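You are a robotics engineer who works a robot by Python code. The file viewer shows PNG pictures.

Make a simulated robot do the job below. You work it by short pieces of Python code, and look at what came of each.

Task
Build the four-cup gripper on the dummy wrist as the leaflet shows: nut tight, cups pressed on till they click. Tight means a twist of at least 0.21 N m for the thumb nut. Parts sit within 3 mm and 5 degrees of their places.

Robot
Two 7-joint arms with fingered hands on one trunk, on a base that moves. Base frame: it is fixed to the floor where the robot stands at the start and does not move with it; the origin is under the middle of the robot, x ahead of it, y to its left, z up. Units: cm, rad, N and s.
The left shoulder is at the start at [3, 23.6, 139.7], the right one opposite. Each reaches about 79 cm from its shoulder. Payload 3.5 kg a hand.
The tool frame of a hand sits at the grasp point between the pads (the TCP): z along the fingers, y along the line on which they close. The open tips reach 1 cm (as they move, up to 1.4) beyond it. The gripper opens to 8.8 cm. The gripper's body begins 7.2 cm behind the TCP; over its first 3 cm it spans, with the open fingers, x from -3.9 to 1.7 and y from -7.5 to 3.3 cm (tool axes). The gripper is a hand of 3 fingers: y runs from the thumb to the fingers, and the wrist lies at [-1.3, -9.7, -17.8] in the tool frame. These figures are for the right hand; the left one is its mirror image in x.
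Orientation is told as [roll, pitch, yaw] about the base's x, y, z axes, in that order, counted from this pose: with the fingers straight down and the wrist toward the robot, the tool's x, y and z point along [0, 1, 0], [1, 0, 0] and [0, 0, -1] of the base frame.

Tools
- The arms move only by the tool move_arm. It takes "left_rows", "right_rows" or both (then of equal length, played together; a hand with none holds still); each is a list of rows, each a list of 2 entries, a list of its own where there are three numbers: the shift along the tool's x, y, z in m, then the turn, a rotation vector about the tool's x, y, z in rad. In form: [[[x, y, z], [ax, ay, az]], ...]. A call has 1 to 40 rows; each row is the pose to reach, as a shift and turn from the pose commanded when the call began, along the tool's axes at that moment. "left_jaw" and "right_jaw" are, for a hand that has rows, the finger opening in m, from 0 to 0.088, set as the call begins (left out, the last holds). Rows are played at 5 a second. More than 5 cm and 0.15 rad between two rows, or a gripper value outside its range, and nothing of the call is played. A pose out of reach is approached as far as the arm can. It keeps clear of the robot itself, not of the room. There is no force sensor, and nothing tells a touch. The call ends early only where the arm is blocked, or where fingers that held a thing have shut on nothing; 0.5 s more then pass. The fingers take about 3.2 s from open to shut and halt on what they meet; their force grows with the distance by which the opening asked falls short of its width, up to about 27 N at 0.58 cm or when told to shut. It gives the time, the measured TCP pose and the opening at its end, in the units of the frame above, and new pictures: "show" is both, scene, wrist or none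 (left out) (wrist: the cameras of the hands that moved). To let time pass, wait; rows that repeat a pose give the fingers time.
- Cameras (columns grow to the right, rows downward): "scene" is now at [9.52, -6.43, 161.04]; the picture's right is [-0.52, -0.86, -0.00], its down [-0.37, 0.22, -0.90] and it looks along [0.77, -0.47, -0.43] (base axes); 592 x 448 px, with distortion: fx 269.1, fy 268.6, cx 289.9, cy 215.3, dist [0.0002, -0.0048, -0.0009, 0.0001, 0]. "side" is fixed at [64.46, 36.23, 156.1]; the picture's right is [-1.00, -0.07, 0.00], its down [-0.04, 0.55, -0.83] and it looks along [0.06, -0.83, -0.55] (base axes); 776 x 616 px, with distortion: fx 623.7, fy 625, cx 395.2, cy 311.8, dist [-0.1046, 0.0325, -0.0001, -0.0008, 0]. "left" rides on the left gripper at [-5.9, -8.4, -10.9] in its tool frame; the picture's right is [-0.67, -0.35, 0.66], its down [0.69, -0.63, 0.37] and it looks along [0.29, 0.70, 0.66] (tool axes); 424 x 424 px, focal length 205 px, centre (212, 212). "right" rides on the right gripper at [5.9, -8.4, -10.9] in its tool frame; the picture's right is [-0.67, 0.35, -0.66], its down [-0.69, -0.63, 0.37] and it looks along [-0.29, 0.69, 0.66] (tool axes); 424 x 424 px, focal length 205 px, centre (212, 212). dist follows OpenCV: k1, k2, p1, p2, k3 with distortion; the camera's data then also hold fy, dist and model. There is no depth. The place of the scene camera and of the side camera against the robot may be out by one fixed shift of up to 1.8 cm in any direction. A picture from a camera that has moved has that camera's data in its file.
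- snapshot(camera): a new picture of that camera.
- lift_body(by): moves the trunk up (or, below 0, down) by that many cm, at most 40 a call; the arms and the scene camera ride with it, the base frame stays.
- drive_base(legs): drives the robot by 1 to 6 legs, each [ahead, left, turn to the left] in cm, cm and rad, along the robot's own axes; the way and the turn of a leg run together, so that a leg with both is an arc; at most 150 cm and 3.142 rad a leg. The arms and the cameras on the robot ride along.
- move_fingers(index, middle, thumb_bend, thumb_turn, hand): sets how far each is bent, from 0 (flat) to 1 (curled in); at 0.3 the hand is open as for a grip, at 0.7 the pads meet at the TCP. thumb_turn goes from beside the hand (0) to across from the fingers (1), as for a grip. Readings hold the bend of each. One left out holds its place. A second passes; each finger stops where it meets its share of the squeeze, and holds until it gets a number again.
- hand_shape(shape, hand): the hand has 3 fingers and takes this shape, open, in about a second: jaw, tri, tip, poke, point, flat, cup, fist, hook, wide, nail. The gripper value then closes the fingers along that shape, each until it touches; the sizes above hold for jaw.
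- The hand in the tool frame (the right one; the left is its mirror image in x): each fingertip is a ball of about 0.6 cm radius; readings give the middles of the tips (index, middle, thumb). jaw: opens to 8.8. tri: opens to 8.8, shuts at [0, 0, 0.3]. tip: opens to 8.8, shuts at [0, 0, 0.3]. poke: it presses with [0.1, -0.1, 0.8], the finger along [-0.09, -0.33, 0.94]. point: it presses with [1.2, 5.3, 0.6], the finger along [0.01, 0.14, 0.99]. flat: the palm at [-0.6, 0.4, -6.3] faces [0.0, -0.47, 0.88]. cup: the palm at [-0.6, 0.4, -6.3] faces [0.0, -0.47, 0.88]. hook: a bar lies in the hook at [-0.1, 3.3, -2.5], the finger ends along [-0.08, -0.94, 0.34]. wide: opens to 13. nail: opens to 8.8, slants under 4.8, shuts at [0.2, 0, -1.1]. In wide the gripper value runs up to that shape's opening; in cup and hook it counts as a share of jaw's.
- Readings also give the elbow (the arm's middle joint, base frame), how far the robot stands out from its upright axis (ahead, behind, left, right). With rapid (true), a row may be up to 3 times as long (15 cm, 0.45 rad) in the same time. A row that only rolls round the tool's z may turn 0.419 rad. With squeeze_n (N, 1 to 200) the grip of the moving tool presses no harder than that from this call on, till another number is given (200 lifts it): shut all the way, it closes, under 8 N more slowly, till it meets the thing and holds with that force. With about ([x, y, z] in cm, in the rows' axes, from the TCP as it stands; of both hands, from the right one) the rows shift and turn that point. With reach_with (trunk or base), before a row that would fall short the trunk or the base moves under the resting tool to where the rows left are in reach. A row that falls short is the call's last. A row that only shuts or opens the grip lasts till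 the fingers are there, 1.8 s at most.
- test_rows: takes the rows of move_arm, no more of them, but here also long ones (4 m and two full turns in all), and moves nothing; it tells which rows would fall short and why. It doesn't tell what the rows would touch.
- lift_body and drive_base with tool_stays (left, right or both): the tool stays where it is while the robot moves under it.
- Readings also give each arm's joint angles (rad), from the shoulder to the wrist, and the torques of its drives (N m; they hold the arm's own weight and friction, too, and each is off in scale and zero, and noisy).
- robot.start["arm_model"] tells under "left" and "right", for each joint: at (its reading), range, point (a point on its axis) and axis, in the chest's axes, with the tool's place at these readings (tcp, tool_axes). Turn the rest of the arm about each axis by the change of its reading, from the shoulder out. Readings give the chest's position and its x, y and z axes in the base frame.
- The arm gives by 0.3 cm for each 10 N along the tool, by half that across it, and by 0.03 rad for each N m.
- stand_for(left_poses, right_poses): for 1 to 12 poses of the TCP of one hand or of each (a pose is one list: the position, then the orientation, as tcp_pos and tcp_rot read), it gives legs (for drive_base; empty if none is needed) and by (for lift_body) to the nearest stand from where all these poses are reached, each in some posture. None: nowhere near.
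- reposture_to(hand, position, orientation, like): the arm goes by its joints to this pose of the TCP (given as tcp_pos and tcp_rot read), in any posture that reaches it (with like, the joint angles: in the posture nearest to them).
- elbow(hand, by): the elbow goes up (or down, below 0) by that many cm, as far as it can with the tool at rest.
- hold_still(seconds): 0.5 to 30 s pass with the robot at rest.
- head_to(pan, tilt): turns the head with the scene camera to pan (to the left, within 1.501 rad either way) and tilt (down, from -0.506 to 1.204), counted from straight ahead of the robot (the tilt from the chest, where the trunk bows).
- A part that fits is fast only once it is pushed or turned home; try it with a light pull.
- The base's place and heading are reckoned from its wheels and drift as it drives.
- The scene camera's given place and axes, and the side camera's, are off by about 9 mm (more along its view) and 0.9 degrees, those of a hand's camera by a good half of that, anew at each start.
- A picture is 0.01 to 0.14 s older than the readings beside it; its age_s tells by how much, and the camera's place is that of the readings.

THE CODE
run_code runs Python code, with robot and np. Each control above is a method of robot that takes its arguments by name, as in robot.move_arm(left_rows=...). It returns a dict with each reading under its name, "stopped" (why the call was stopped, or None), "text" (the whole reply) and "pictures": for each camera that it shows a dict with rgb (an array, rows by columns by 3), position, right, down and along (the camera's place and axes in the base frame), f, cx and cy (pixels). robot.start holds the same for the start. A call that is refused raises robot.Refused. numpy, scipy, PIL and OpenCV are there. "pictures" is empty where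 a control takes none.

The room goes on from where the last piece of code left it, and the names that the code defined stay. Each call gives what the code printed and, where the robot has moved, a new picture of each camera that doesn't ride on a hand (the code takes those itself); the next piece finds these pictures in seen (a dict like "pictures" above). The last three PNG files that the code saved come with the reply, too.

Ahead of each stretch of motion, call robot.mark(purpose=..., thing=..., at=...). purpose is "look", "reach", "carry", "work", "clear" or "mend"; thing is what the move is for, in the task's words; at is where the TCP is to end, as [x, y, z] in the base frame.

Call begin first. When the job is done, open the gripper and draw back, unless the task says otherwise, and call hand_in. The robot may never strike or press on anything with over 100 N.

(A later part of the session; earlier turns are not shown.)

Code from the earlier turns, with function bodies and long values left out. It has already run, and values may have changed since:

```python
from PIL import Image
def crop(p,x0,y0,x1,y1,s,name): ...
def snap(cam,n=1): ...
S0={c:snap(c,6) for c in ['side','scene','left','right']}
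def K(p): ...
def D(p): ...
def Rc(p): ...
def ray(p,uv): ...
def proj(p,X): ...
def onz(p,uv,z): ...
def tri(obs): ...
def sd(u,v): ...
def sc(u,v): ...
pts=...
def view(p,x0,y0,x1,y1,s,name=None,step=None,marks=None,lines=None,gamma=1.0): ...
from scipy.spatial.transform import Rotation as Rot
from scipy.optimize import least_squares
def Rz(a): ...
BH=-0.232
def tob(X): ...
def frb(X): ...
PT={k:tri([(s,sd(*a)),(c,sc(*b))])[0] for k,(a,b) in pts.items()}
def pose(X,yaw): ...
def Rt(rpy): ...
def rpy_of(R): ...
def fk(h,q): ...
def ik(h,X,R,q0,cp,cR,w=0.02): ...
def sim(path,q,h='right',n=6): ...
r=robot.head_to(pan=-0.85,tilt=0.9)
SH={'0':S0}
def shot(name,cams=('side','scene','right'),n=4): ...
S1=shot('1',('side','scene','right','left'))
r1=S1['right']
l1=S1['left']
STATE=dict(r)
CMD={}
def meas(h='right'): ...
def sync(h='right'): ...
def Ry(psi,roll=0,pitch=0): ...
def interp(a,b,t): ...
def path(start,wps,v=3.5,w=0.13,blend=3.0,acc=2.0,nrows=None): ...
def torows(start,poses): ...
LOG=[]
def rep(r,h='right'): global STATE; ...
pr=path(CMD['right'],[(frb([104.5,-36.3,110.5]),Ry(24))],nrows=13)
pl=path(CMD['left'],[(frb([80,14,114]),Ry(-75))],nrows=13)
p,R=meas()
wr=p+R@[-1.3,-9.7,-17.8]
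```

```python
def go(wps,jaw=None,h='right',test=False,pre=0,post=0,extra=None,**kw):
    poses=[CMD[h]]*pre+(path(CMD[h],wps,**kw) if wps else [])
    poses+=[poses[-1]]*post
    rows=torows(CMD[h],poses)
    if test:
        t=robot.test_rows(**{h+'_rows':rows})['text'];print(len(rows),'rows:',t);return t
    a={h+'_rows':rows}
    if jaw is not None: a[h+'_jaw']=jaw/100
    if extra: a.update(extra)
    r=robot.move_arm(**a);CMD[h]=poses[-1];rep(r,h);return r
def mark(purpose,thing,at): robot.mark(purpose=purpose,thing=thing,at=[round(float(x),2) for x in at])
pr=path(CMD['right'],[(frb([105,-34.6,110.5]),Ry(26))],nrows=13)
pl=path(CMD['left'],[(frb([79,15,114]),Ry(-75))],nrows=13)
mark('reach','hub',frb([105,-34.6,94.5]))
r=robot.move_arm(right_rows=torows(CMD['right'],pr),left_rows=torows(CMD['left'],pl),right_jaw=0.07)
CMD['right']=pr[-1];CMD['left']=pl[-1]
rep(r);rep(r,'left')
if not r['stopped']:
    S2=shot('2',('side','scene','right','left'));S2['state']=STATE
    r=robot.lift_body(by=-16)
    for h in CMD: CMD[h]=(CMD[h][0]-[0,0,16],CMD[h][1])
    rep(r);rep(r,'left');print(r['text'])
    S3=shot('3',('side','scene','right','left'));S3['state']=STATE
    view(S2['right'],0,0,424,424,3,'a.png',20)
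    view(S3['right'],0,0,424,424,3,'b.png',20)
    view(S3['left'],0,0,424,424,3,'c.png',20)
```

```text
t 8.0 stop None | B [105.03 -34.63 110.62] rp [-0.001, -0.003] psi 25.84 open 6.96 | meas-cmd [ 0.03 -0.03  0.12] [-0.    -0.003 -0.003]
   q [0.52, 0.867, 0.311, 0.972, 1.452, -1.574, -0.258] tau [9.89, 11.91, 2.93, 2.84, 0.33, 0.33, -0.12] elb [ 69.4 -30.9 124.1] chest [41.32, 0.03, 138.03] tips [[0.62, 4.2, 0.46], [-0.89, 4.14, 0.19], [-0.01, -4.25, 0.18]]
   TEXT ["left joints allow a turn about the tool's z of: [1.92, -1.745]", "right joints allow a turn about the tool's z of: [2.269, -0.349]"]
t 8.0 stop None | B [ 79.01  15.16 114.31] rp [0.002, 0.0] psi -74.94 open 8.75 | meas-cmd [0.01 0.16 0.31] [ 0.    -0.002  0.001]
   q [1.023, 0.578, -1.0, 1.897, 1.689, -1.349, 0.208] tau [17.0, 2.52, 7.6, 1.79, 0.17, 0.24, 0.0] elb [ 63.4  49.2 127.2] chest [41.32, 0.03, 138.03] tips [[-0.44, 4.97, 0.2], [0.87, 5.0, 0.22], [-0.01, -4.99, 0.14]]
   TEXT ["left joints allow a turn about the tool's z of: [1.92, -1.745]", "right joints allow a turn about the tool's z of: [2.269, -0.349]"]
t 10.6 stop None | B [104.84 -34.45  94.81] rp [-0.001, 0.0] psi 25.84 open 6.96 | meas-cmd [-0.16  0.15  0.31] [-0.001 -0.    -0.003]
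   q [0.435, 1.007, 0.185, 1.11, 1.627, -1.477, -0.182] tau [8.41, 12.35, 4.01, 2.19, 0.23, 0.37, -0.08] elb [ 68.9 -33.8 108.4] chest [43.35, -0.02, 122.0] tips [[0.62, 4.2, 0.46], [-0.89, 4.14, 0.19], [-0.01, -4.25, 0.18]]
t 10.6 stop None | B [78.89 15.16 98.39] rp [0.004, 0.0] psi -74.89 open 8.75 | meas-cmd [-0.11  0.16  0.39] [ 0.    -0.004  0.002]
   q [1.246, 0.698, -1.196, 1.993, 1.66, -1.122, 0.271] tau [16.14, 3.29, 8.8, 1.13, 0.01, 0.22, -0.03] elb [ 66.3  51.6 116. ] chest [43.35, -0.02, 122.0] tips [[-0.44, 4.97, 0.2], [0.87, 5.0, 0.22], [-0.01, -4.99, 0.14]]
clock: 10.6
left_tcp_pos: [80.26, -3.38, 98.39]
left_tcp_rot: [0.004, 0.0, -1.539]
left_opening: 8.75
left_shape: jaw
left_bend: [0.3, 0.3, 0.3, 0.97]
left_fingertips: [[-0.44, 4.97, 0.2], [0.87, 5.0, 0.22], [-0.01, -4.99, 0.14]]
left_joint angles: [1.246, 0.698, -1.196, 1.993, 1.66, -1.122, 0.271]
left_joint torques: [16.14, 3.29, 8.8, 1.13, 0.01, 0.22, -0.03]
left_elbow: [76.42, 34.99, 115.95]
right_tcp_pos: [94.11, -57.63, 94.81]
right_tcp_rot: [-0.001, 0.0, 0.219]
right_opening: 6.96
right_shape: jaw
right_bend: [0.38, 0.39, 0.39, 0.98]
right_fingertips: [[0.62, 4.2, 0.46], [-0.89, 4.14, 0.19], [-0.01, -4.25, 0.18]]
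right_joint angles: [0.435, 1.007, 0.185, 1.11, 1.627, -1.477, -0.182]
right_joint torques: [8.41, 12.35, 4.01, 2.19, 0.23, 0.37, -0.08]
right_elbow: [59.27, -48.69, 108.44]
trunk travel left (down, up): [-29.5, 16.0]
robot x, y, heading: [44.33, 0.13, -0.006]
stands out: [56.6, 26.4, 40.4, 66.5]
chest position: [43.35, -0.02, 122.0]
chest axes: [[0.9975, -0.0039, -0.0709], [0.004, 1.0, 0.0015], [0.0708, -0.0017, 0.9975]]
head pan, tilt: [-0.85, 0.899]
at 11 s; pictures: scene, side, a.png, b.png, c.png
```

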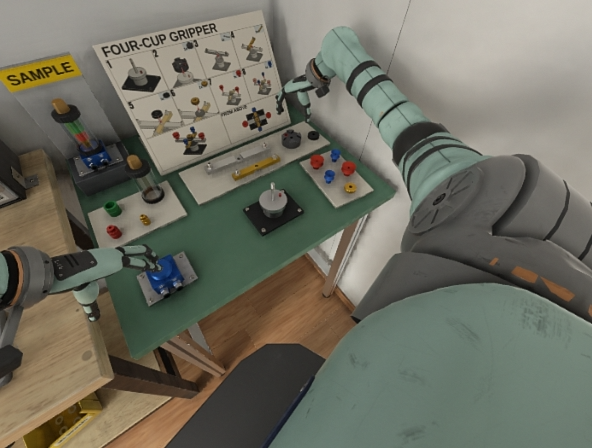

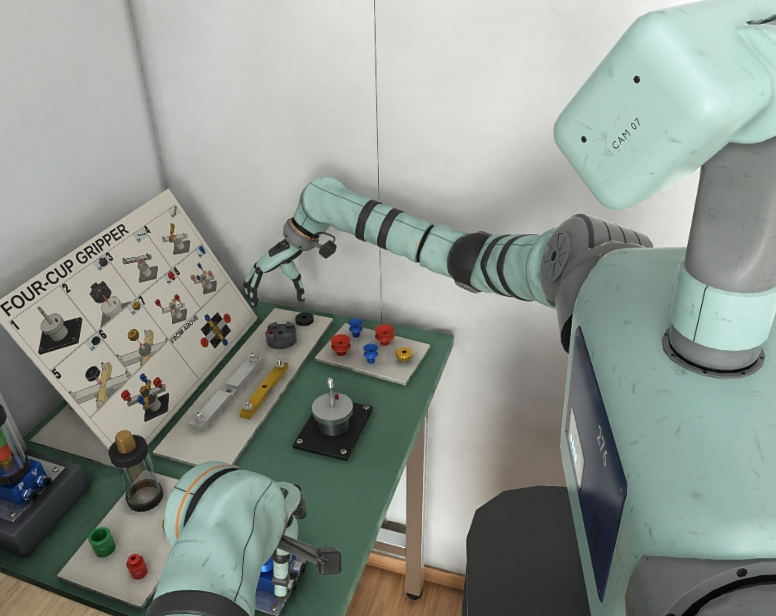

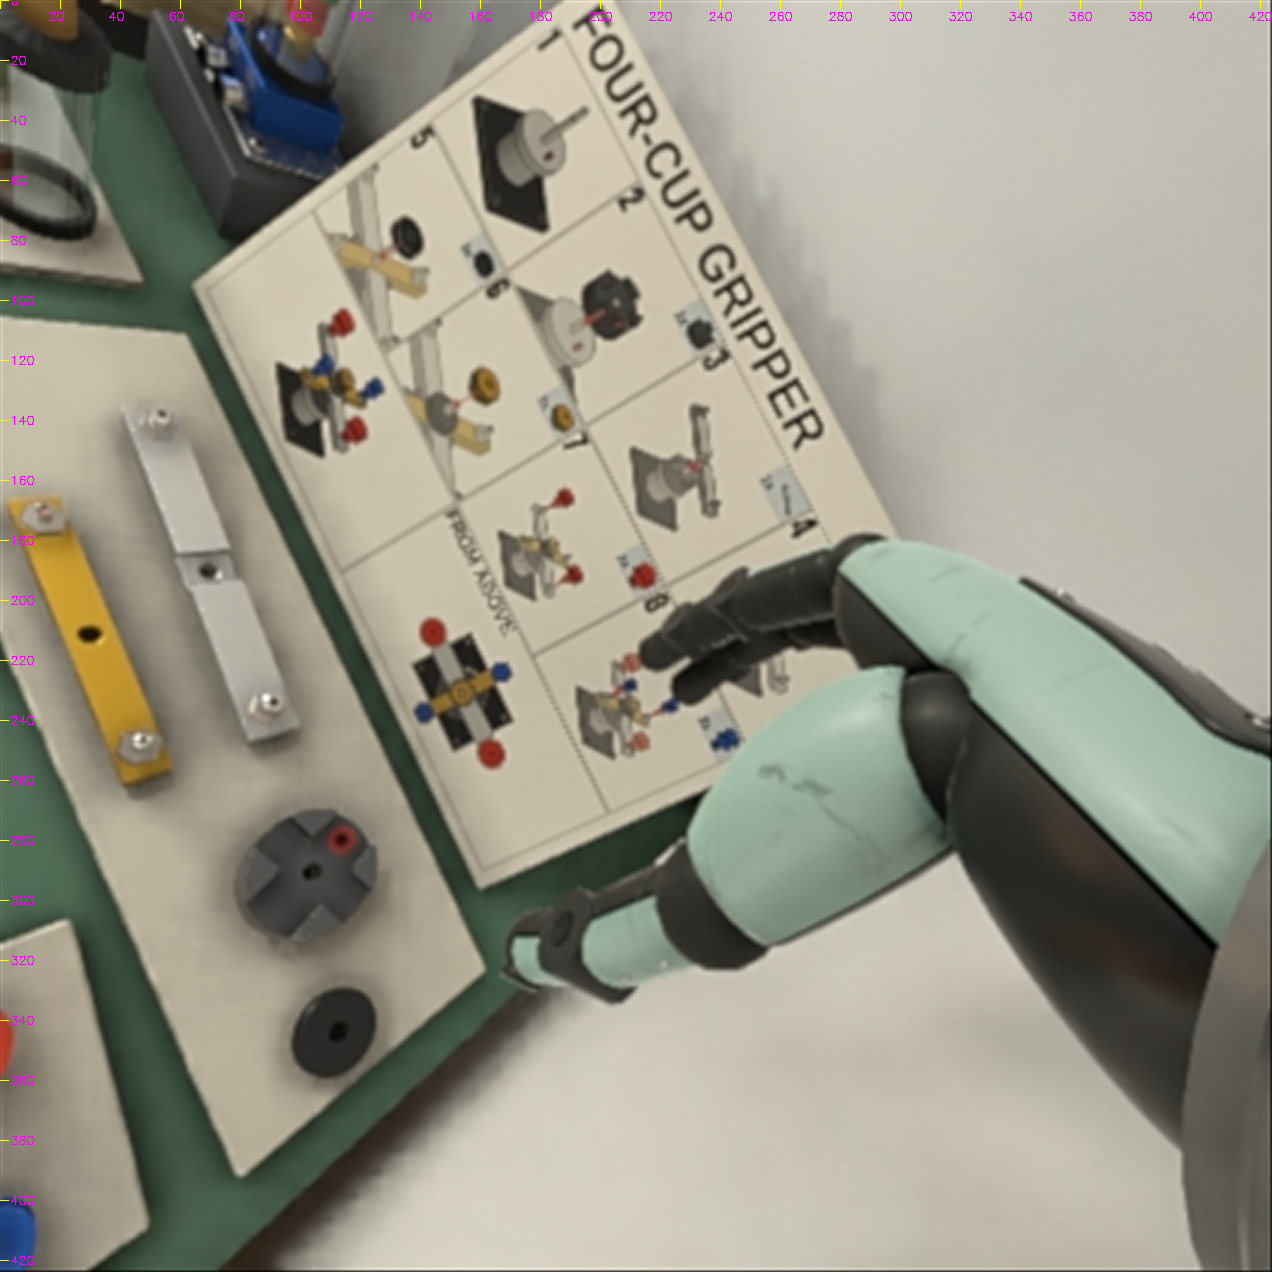

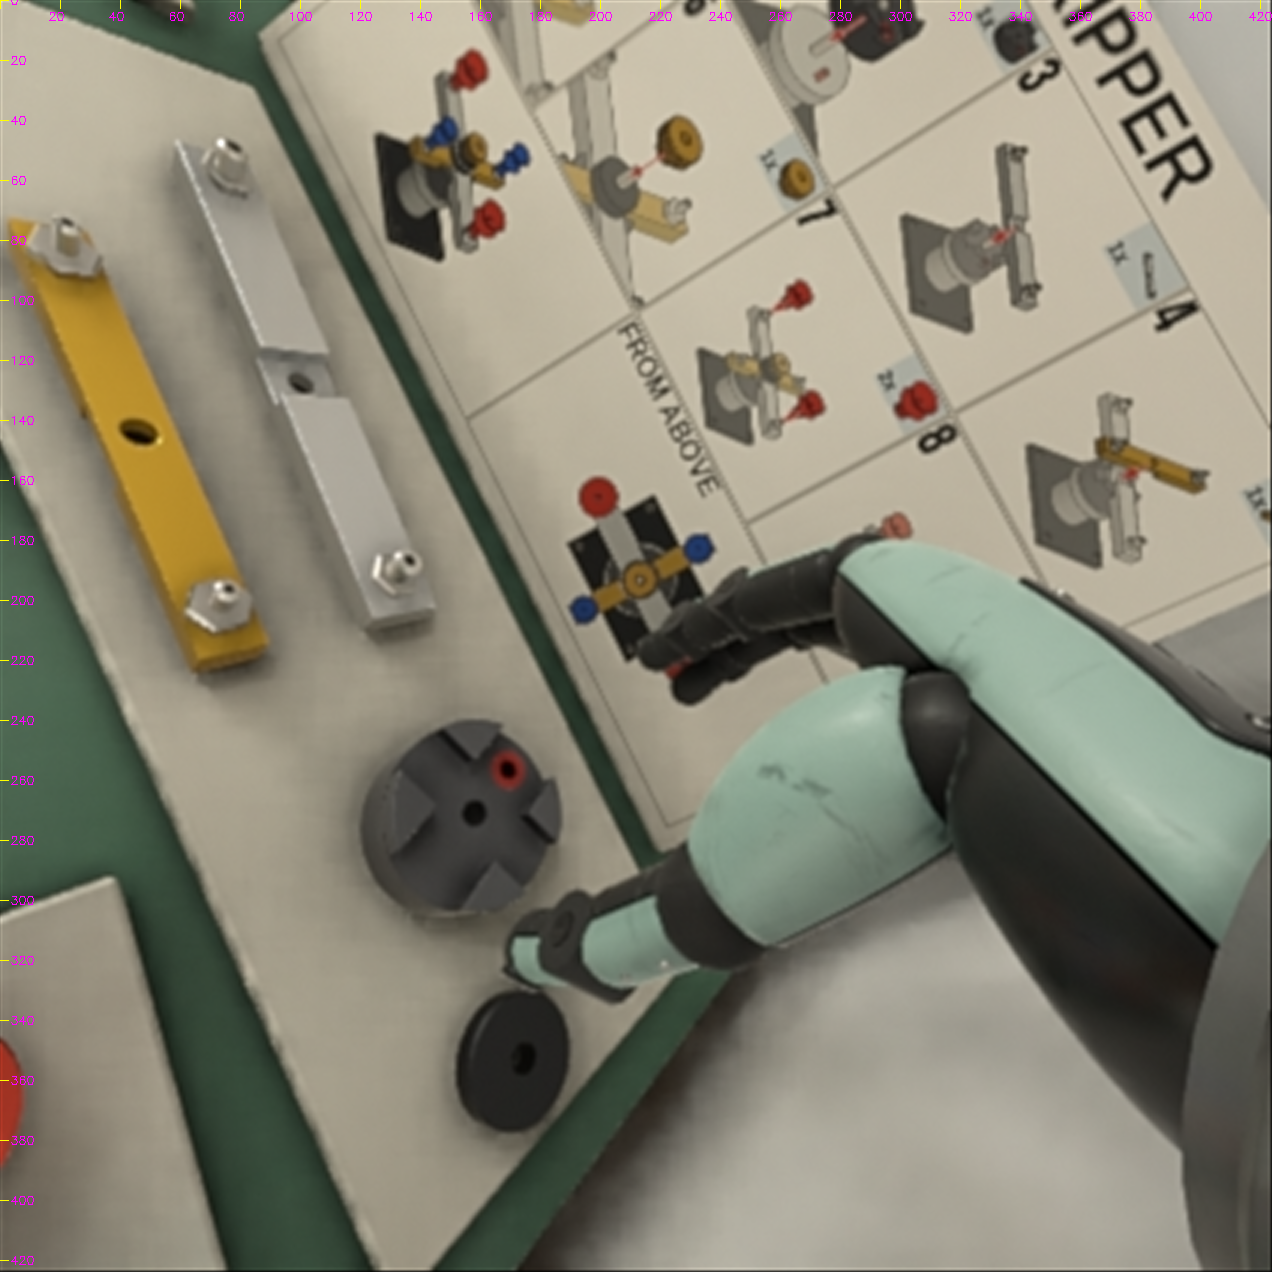

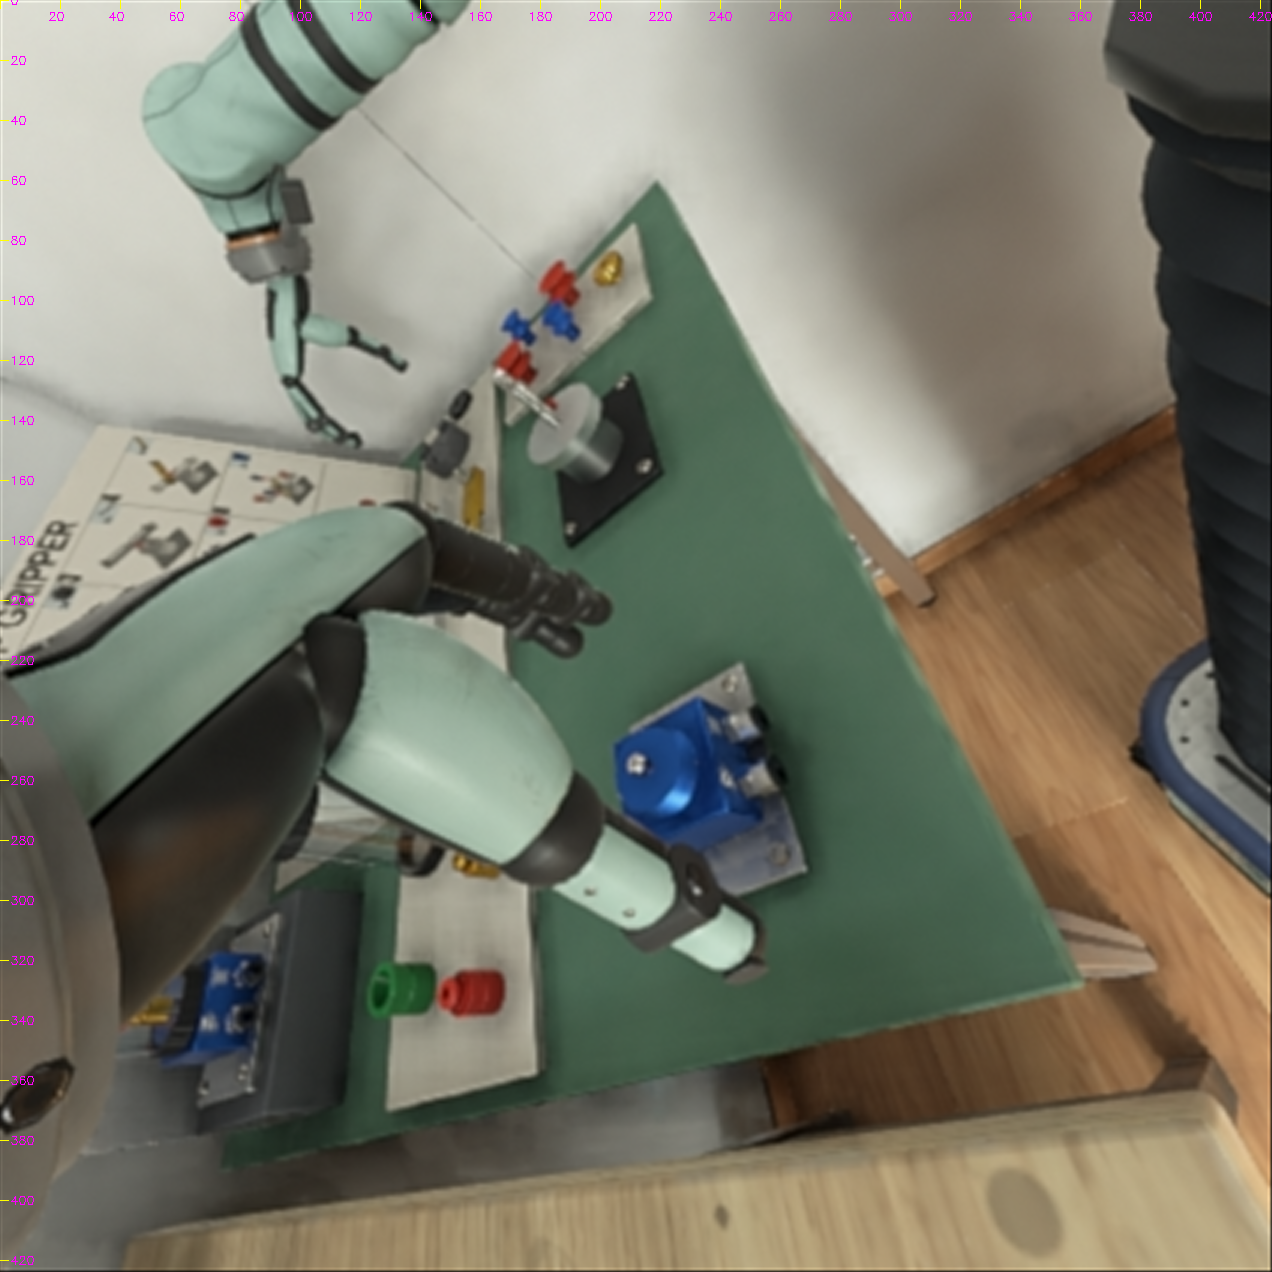

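```python
lib=r'''
import numpy as np, cv2
from scipy.ndimage import map_coordinates, gaussian_filter
def rv(v): return cv2.Rodrigues(np.asarray(v,float))[0]
def orth(R):
    u,s,vt=np.linalg.svd(R);return u@vt
def par(n,val,sig,reset=False):
    if n not in PAR or reset:
        PAR[n]=np.array(val,float);PRI[n]=(np.array(val,float),np.ones(len(val))*sig)
def nomcam(key):
    p=SH[key[0]][key[1]]
    if 'nom' not in p: p['nom']=(tob(p['position']),Rz(-BH)@orth(Rc(p)))
    return p['nom']
def camdeps(key):
    s,c=key
    if c=='side':
        par('m_side',np.zeros(6),[1.5]*3+[.02]*3);par('k_side',np.zeros(4),[.003,1,1,.003]);return ['m_side','k_side']
    par('m_'+c,np.zeros(6),([1.5]*3+[.02]*3) if c=='scene' else ([.35]*3+[.007]*3))
    par('k_'+c,[0,-.5,-.5,0] if c!='scene' else np.zeros(4),[.003,.5,.5,.002])
    par('d_%s_%s'%key,np.zeros(6),[.07]*3+[.002]*3)
    return ['m_'+c,'k_'+c,'d_%s_%s'%key]
def toolpose(key):
    p,R=nomcam(key);mp,mR=MOUNT[key[1]];camdeps(key)
    Rt_=R@mR.T;pt=p-Rt_@mp;d=PAR['d_%s_%s'%key]
    return pt+d[:3],rv(d[3:])@Rt_
def campose(key):
    s,c=key;camdeps(key);m=PAR['m_'+c]
    if c in('right','left'):
        pt,Rt_=toolpose(key);mp,mR=MOUNT[c]
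        return pt+Rt_@(mp+m[:3]),Rt_@rv(m[3:])@mR
    p,R=nomcam(key)
    if c=='scene':
        d=PAR['d_%s_%s'%key];p=p+d[:3];R=rv(d[3:])@R
    return p+R@m[:3],R@rv(m[3:])
def prj(key,X):
    p,R=campose(key);P=SH[key[0]][key[1]];k=PAR['k_'+key[1]]
    c=(np.atleast_2d(X)-p)@R;z=np.maximum(c[:,2],.5);x=c[:,0]/z;y=c[:,1]/z;r2=np.minimum(x*x+y*y,3)
    d=D(P);g=1+(d[0]+k[3])*r2+d[1]*r2*r2
    xd=x*g+2*d[2]*x*y+d[3]*(r2+2*x*x);yd=y*g+d[2]*(r2+2*y*y)+2*d[3]*x*y
    return np.c_[P['f']*(1+k[0])*xd+P['cx']+k[1],P.get('fy',P['f'])*(1+k[0])*yd+P['cy']+k[2]]
def cray(key,uv):
    p,R=campose(key);P=SH[key[0]][key[1]];k=PAR['k_'+key[1]]
    Km=K(P);Km[0,0]*=1+k[0];Km[1,1]*=1+k[0];Km[0,2]+=k[1];Km[1,2]+=k[2];d=D(P).copy();d[0]+=k[3]
    n=cv2.undistortPoints(np.array([[uv]],float),Km,d)[0,0];v=R@[n[0],n[1],1];return p,v/np.linalg.norm(v)
def cz(key,uv,z):
    o,d=cray(key,uv);return o+d*(z-o[2])/d[2]
def ctri(obs):
    A=np.zeros((3,3));b=np.zeros(3);rs=[cray(k,uv) for k,uv in obs]
    for o,d in rs:
        M=np.eye(3)-np.outer(d,d);A+=M;b+=M@o
    X=np.linalg.solve(A,b)
    r=least_squares(lambda X:np.concatenate([prj(k,X)[0]-uv for k,uv in obs]),X)
    return r.x,r.fun.round(2)
def addpt(key,name,uv,sig=.4,fn=None,deps=None):
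    if fn is None:
        fn=lambda:PAR['p_'+name];deps=['p_'+name]
    BL[(key,'pt',name)]=dict(deps=list(dict.fromkeys(camdeps(key)+deps)),f=lambda:(prj(key,fn())[0]-uv)/sig,sig=sig,c=2.5)
def solve(free=None,iters=6,blocks=None,verbose=False):
    global COV
    bl=[b for k,b in BL.items() if (blocks is None or blocks(k))]
    if free is None: free=lambda n:True
    if not callable(free): fr=set(free);free=lambda n:n in fr
    names=[n for n in dict.fromkeys(d for b in bl for d in b['deps']) if free(n)]
    bl=[b for b in bl if any(d in names for d in b['deps'])]
    ix={};N=0
    for n in names: ix[n]=np.arange(N,N+len(PAR[n]));N+=len(PAR[n])
    for it in range(iters):
        H=np.zeros((N,N));g=np.zeros(N);cost=0
        for n in names:
            m,s=PRI[n];H[ix[n],ix[n]]+=1/s**2;g[ix[n]]+=(PAR[n]-m)/s**2
        for b in bl:
            r=b['f']();J=[];ii=[]
            for n in b['deps']:
                if n not in ix: continue
                for j in range(len(PAR[n])):
                    if PRI[n][1][j]<1e-5: continue
                    PAR[n][j]+=1e-5;J.append((b['f']()-r)/1e-5);PAR[n][j]-=1e-5;ii.append(ix[n][j])
            if not ii: continue
            J=np.array(J).T;w=1/(1+(r/b['c'])**2) if b.get('cauchy') else np.minimum(1,b['c']/np.maximum(abs(r),1e-9))
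            H[np.ix_(ii,ii)]+=J.T@(J*w[:,None]);g[ii]+=J.T@(w*r);cost+=(w*r*r).sum()
        dx=-np.linalg.solve(H,g)
        for n in names: PAR[n]+=dx[ix[n]]
        if verbose: print(it,round(cost,1),abs(dx).max())
        if abs(dx).max()<5e-4: break
    C=np.linalg.inv(H);COV={n:np.sqrt(np.diag(C)[ix[n]]) for n in names}
    return cost
def show(*names):
    for n in names: print(n,PAR[n].round(4),'+-',COV[n].round(3) if n in COV else '')
'''
PAR={};PRI={};BL={};COV={}
exec(lib)
np.set_printoptions(precision=4,suppress=True,linewidth=170)
mR=orth(np.array([[-0.6695,0.348,-0.6565],[-0.686,-0.629,0.366],[-0.286,0.695,0.6595]]).T)
mL=orth(np.array([[-0.6695,-0.348,0.6565],[0.686,-0.629,0.366],[0.286,0.695,0.6595]]).T)
MOUNT={'right':(np.array([5.87,-8.36,-10.9]),mR),'left':(np.array([-5.87,-8.36,-10.9]),mL)}
for s_ in '23':
  for h in ('right','left'):
    st=SH[s_]['state'];p=SH[s_][h];R=Rt(st[h+'_tcp_rot']);print(h,R.T@(p['position']-st[h+'_tcp_pos']),(R.T@Rc(p)).T.ravel())
man={('1','right'):dict(gold=(480,737),silver=(512,664),mat1=(245,516),mat2=(667,1062),mat5=(420,460),b2=(451,1146),b1=(598,1130),r2=(519,1254),sFL=(206,718),sNL=(20,822),sFR=(340,882),sNR=(191,1015),hred=(656,841),lBL=(403,411),lTL=(754,116),faRL=(663,673),faBT=(724,696),faBB=(663,734),mBFR=(640,1099)),
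('2','right'):dict(gold=(90,634),silver=(209,571),hub=(312,872),hred=(342,840),washer=(339,1031),mat5=(187,335),mat2=(240,1177),mat6=(486,969),mBFL=(72,920),mBFR=(150,1225),lBL=(192,284),lBR=(481,888),faRL=(432,632),faRR=(491,754),faBT=(501,672),faBB=(424,712)),
('3','right'):dict(gold=(140,432),silver=(302,382),hub=(475,813),hred=(508,769),washer=(524,1057),mat5=(255,88),mBFL=(116,877),lBL=(257,34),faRL=(598,496),faBT=(698,548),faBB=(583,609)),
('3','left'):dict(sFL=(571,528),sNL=(645,465),sNR=(623,382),tFR=(657,181),mat4=(635,224),mat3=(652,296),lTR=(98,425),valve=(637,764)),
('1','left'):dict(mat5=(1073,444),mat1=(1203,567),lBL=(1003,465),lTL=(777,116),valve=(1106,850))}
man={k:{n:(u/3,v/3) for n,(u,v) in d.items()} for k,d in man.items()}
man[('0','side')]={n:sd(*uv) for n,uv in dict(gold=(458,385),silver=(314,404),mat1=(305,733),mat2=(732,115),mat5=(12,652),mat6=(497,72),mBFL=(660,270),mBFR=(780,132),mat3=(1022,375),mat4=(1120,219),sFL=(598,603),sNL=(773,645),sNR=(865,469),lBR=(430,110),faRL=(218,210),faRR=(309,113),faBT=(229,110),faBB=(301,208),b2=(883,242),r2=(939,171),tFR=(1214,180)).items()}
man[('0','side')].update(hub=(280.3,332),hred=(270.2,332),washer=(303.7,316.6),lTR=(168.5,188.5),valve=(263,548))
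man[('1','scene')]={n:(240+u/7,80+v/7) for n,(u,v) in dict(gold=(165,922),silver=(60,880),hred=(331,720),washer=(497,707),mat2=(598,752),mat6=(443,618),mBFL=(415,888),r2=(697,920),faRL=(95,668),faRR=(228,603),faBB=(181,688),lTR=(168,45)).items()}
allp=set(n for d in man.values() for n in d)
for n in allp:
    ob=[(k,d[n]) for k,d in man.items() if n in d]
    if len(ob)<2: continue
    par('p_'+n,ctri(ob)[0],30)
    for k,uv in ob: addpt(k,n,np.array(uv))
solve(iters=15,verbose=False)
show(*[n for n in PAR if not n.startswith('p_')])
show(*sorted(n for n in PAR if n.startswith('p_')))
for k,b in BL.items():
    if np.abs(b['f']()).max()>2: print(k,b['f']()*b['sig'])
view(S3['scene'],160,80,380,250,6,'a.png',20)
view(S3['left'],90,60,240,200,8,'b.png',20)
view(S2['left'],0,0,424,424,3,'c.png',20)
```

```text
right [  5.9075  -8.3312 -10.941 ] [-0.6701  0.3479 -0.6556 -0.6849 -0.6301  0.3657 -0.2859  0.6941  0.6606]
left [ -5.9816  -8.4189 -11.002 ] [-0.6704 -0.3477  0.6556  0.6857 -0.6278  0.3683  0.2836  0.6964  0.6593]
right [  5.8435  -8.3065 -10.9558] [-0.6706  0.3483 -0.6549 -0.6848 -0.6302  0.3659 -0.2854  0.6939  0.6611]
left [ -5.8484  -8.5216 -10.9235] [-0.6721 -0.3493  0.653   0.6849 -0.6287  0.3684  0.2819  0.6948  0.6617]
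m_right [0.291  0.201  0.1135 0.0014 0.0002 0.0014] +- [0.229 0.208 0.277 0.004 0.003 0.004]
k_right [-0.0015 -0.3015 -0.3544  0.0006] +- [0.003 0.464 0.462 0.002]
d_1_right [-0.0355  0.0293  0.016   0.0008  0.0005 -0.0005] +- [0.06  0.063 0.06  0.002 0.002 0.002]
d_2_right [ 0.0353  0.0357  0.0134  0.0003 -0.0004  0.0009] +- [0.057 0.055 0.057 0.002 0.002 0.001]
m_side [-1.4145 -0.1781  0.4255 -0.01    0.0021  0.0092] +- [0.315 0.486 0.453 0.005 0.004 0.004]
k_side [ 0.0011  0.0178  0.0272 -0.0004] +- [0.003 0.995 0.992 0.003]
m_scene [-0.2633  0.6533  1.6146  0.0004 -0.0134  0.0169] +- [0.775 0.71  0.53  0.008 0.009 0.005]
k_scene [0.0005 0.0295 0.0329 0.0001] +- [0.003 0.498 0.495 0.002]
d_1_scene [ 0.0012 -0.0002 -0.0036  0.0002 -0.0001 -0.    ] +- [0.07  0.07  0.07  0.002 0.002 0.002]
d_3_right [ 0.0079 -0.0426 -0.0335 -0.0011 -0.0002 -0.0006] +- [0.059 0.057 0.059 0.002 0.002 0.001]
m_left [ 0.02   -0.3039 -0.1985  0.0069  0.0035  0.0041] +- [0.235 0.173 0.277 0.004 0.004 0.004]
k_left [-0.0013 -0.6708 -0.628   0.    ] +- [0.003 0.476 0.459 0.002]
d_3_left [ 0.0105 -0.0103  0.0137  0.0001 -0.0003 -0.0004] +- [0.069 0.069 0.068 0.002 0.002 0.002]
d_1_left [-0.0227 -0.0121 -0.0058 -0.0002  0.0005 -0.    ] +- [0.069 0.069 0.069 0.002 0.002 0.002]
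p_b2 [ 86.5268 -33.1836  87.8625] +- [0.216 0.294 0.356]
p_faBB [114.0247 -29.2821  86.6457] +- [0.235 0.24  0.315]
p_faBT [116.8681 -29.3181  91.5627] +- [0.242 0.24  0.306]
p_faRL [115.4859 -25.2423  89.0946] +- [0.227 0.231 0.306]
p_faRR [115.4492 -33.3618  89.0525] +- [0.254 0.256 0.33 ]
p_gold [101.097  -20.0615  86.6461] +- [0.183 0.208 0.293]
p_hred [106.6765 -33.6956  87.2891] +- [0.226 0.243 0.314]
p_hub [104.9003 -34.3922  87.2387] +- [0.225 0.243 0.318]
p_lBL [113.5003   2.0274  85.0348] +- [0.196 0.186 0.327]
p_lBR [113.2475 -40.3513  85.057 ] +- [0.27  0.282 0.361]
p_lTL [129.0473   1.8976 111.2126] +- [0.466 0.209 0.314]
p_lTR [127.9329 -40.1598 111.2834] +- [0.44  0.442 0.358]
p_mBFL [ 96.8516 -31.3987  85.2653] +- [0.203 0.233 0.308]
p_mBFR [ 95.4367 -43.2795  85.345 ] +- [0.236 0.272 0.331]
p_mat1 [98.5664 -1.9821 85.2994] +- [0.157 0.172 0.31 ]
p_mat2 [ 98.3052 -44.1626  85.1997] +- [0.241 0.276 0.337]
p_mat3 [ 78.935  -29.5769  84.8872] +- [0.219 0.49  0.433]
p_mat4 [ 77.5726 -41.0906  85.3586] +- [0.249 0.603 0.458]
p_mat5 [111.6392  -2.1096  85.2827] +- [0.183 0.182 0.311]
p_mat6 [111.383  -44.3211  85.1356] +- [0.277 0.295 0.372]
p_r2 [ 85.8397 -39.1334  87.774 ] +- [0.233 0.33  0.374]
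p_sFL [ 90.5335 -10.8233  85.8673] +- [0.159 0.194 0.299]
p_sNL [ 83.2927 -10.8272  85.8431] +- [0.155 0.197 0.297]
p_sNR [ 83.2184 -21.0915  85.7423] +- [0.177 0.229 0.306]
p_silver [106.8773 -17.7384  86.0303] +- [0.19  0.208 0.299]
p_tFR [ 74.2425 -46.5618  84.4696] +- [0.261 0.682 0.487]
p_valve [84.9888 11.3649 90.7552] +- [0.114 0.146 0.347]
p_washer [103.3753 -41.6139  86.2773] +- [0.241 0.27  0.34 ]
at 11 s; pictures: a.png, b.png, c.png
```

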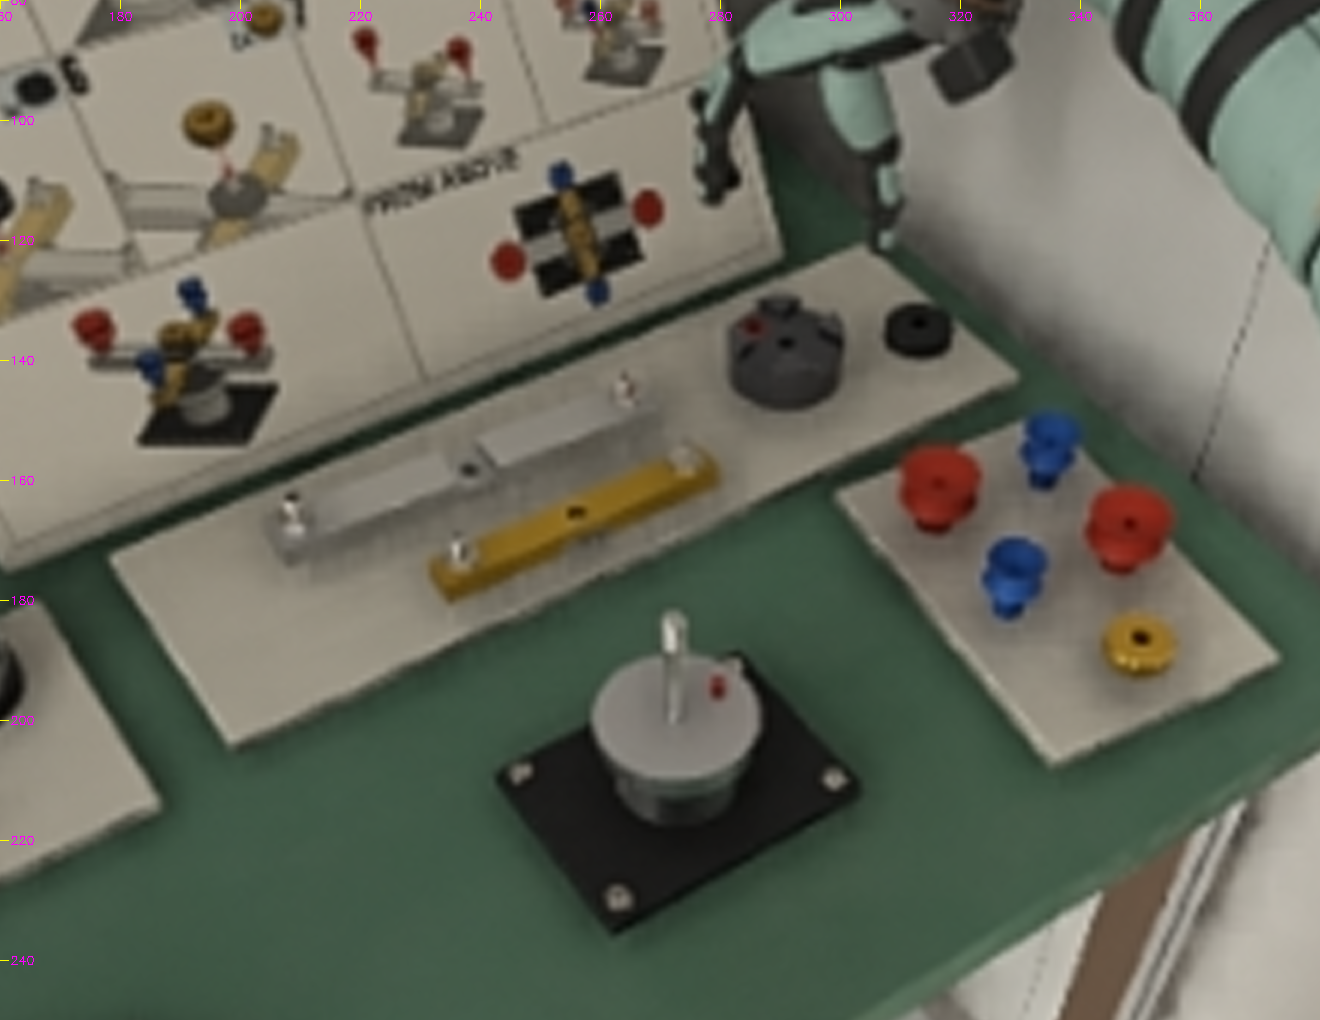

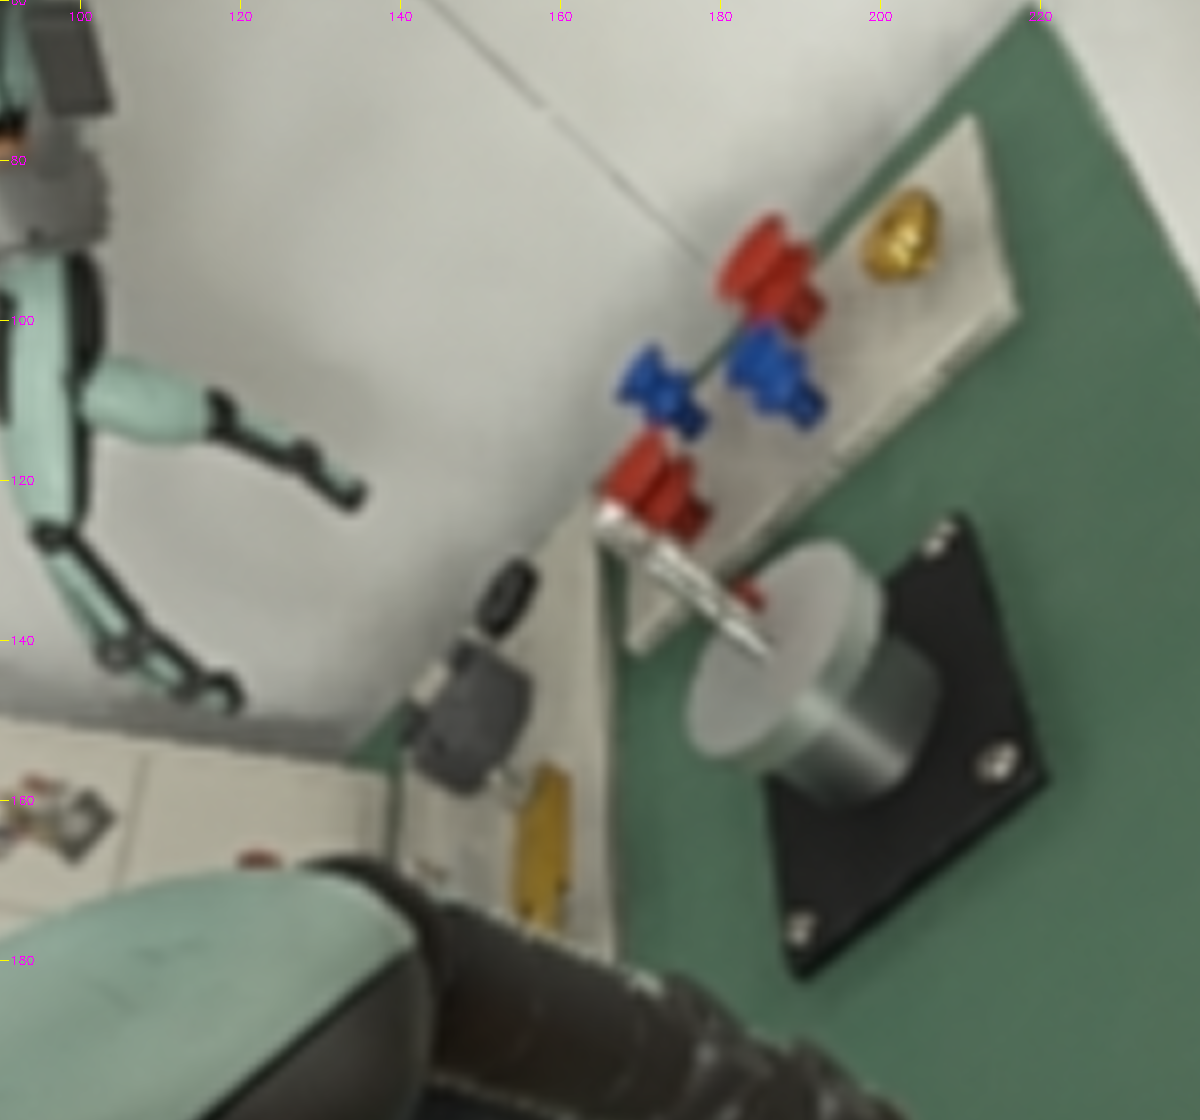

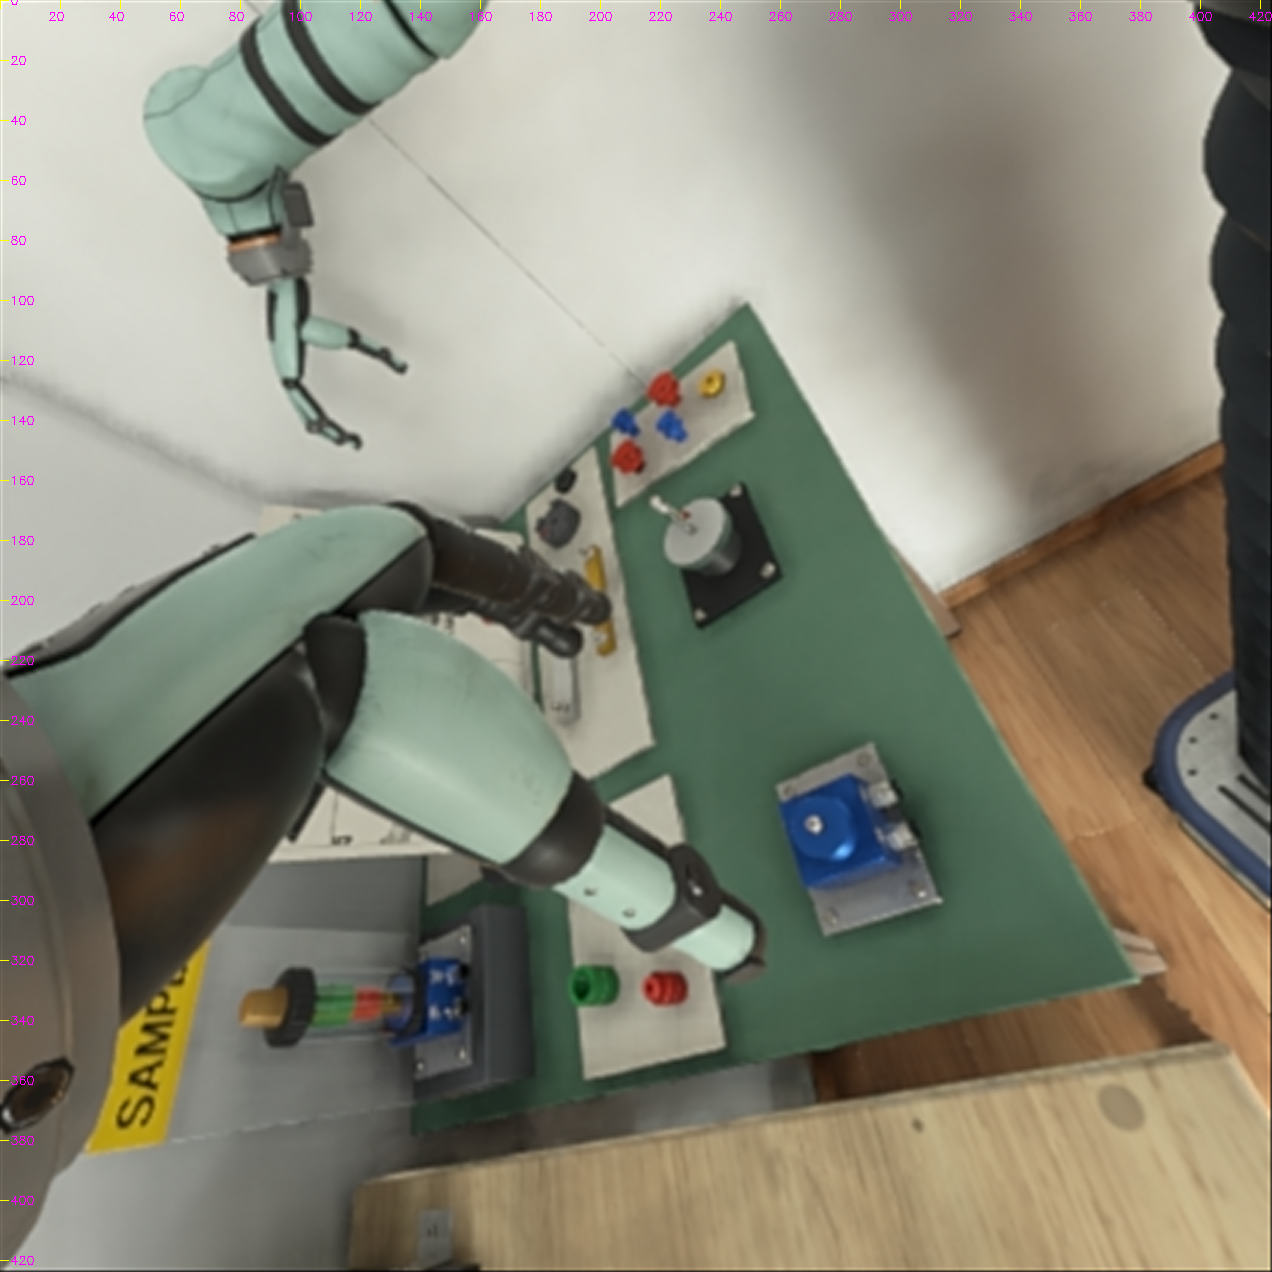

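```python
man2={('3','scene'):{n:(160+u/6,80+v/6) for n,(u,v) in dict(gold=(576,512),silver=(469,469),hub=(786,343),hred=(752,326),washer=(920,323),mat1=(232,746),mat2=(1019,375),mat5=(109,558),mBFL=(835,494),mat4=(1280,657),sFL=(520,772),sNL=(618,897),sNR=(834,778),faRL=(508,261),faRR=(648,208),faBB=(598,291),faBT=(561,174),r2=(1129,523),lBR=(783,256)).items()},
('2','left'):{n:(u/3,v/3) for n,(u,v) in dict(sFL=(700,615),sNL=(768,569),sNR=(736,491),tFR=(748,302),mat4=(735,341),mat3=(754,414),valve=(814,824),mat1=(654,743),mBFL=(617,505)).items()}}
for k,d in man2.items():
    for n,uv in d.items(): addpt(k,n,np.array(uv))
solve(iters=10)
def tips(shotname):
    p,R=toolpose((shotname,'right'));return p+np.array(SH[shotname]['state']['right_fingertips'])@R.T
def sph(key,X,r):
    o,_=campose(key);d=X-o;d/=np.linalg.norm(d);a=np.cross(d,[0,0,1]);a/=np.linalg.norm(a);b=np.cross(d,a)
    t=np.linspace(0,2*np.pi,25)[:,None];return prj(key,X+r*(np.cos(t)*a+np.sin(t)*b))
def img(key): return SH[key[0]][key[1]]
SH['1']['state']=dict(robot.start);SH['1']['state'].update(right_tcp_pos=[82.86,-40.31,109.52],right_tcp_rot=[0.004,0.005,-0.002],right_elbow=[47.4,-43.2,114.9])
ims=[view(img((s_,'right')),150,190,270,360,6,step=10,lines=[sph((s_,'right'),X,.6) for X in tips(s_)],gamma=.6) for s_ in '12']
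Image.fromarray(np.hstack(ims)).save('a.png')
ims=[]
for key in [('3','left'),('3','side'),('3','scene'),('2','left'),('2','side'),('2','scene')]:
    c0=prj(key,tips(key[0]).mean(0)+[0,0,3])[0]
    ims.append(view(img(key),c0[0]-36,c0[1]-36,c0[0]+36.01,c0[1]+36.01,7,step=10,lines=[sph(key,X,.6) for X in tips(key[0])],gamma=.7))
Image.fromarray(np.vstack([np.hstack(ims[:3]),np.hstack(ims[3:])])).save('b.png')
p,R=toolpose(('3','right'))
for n,a,b in [('mcp',(286,188),(96,127)),('tb',(312,240),(100,110)),('tm',(236,302),(117.5,112)),('ti',(195,317),(128,117.5)),('tt',(178,317),(133.5,122)),('pip',(246,202),(104.5,141.5))]:
    X,e=ctri([(('3','right'),a),(('3','left'),b)]);print(n,R.T@(X-p),e)
show('m_right','p_hub')
```

```text
mcp [ 0.8266  2.2446 -6.3607] [ 0.28 -0.18  1.41  0.14]
tb [ 0.3427 -1.8897 -7.6318] [ 0.04 -0.03  0.28  0.02]
tm [ 0.0536 -4.0552 -4.0744] [ 0.02 -0.02  0.13 -0.06]
ti [-0.1273 -4.5505 -1.203 ] [ 0.04 -0.05  0.3  -0.21]
tt [-0.2134 -4.4554  0.5973] [ 0.06 -0.07  0.39 -0.29]
pip [ 0.3394  4.0988 -2.5015] [ 0.85 -0.64  3.57 -0.34]
m_right [ 0.2258  0.1698  0.1057  0.0018 -0.0004  0.0019] +- [0.211 0.201 0.272 0.003 0.003 0.004]
p_hub [104.9312 -34.4936  87.2041] +- [0.216 0.22  0.308]
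at 11 s; pictures: a.png, b.png
```

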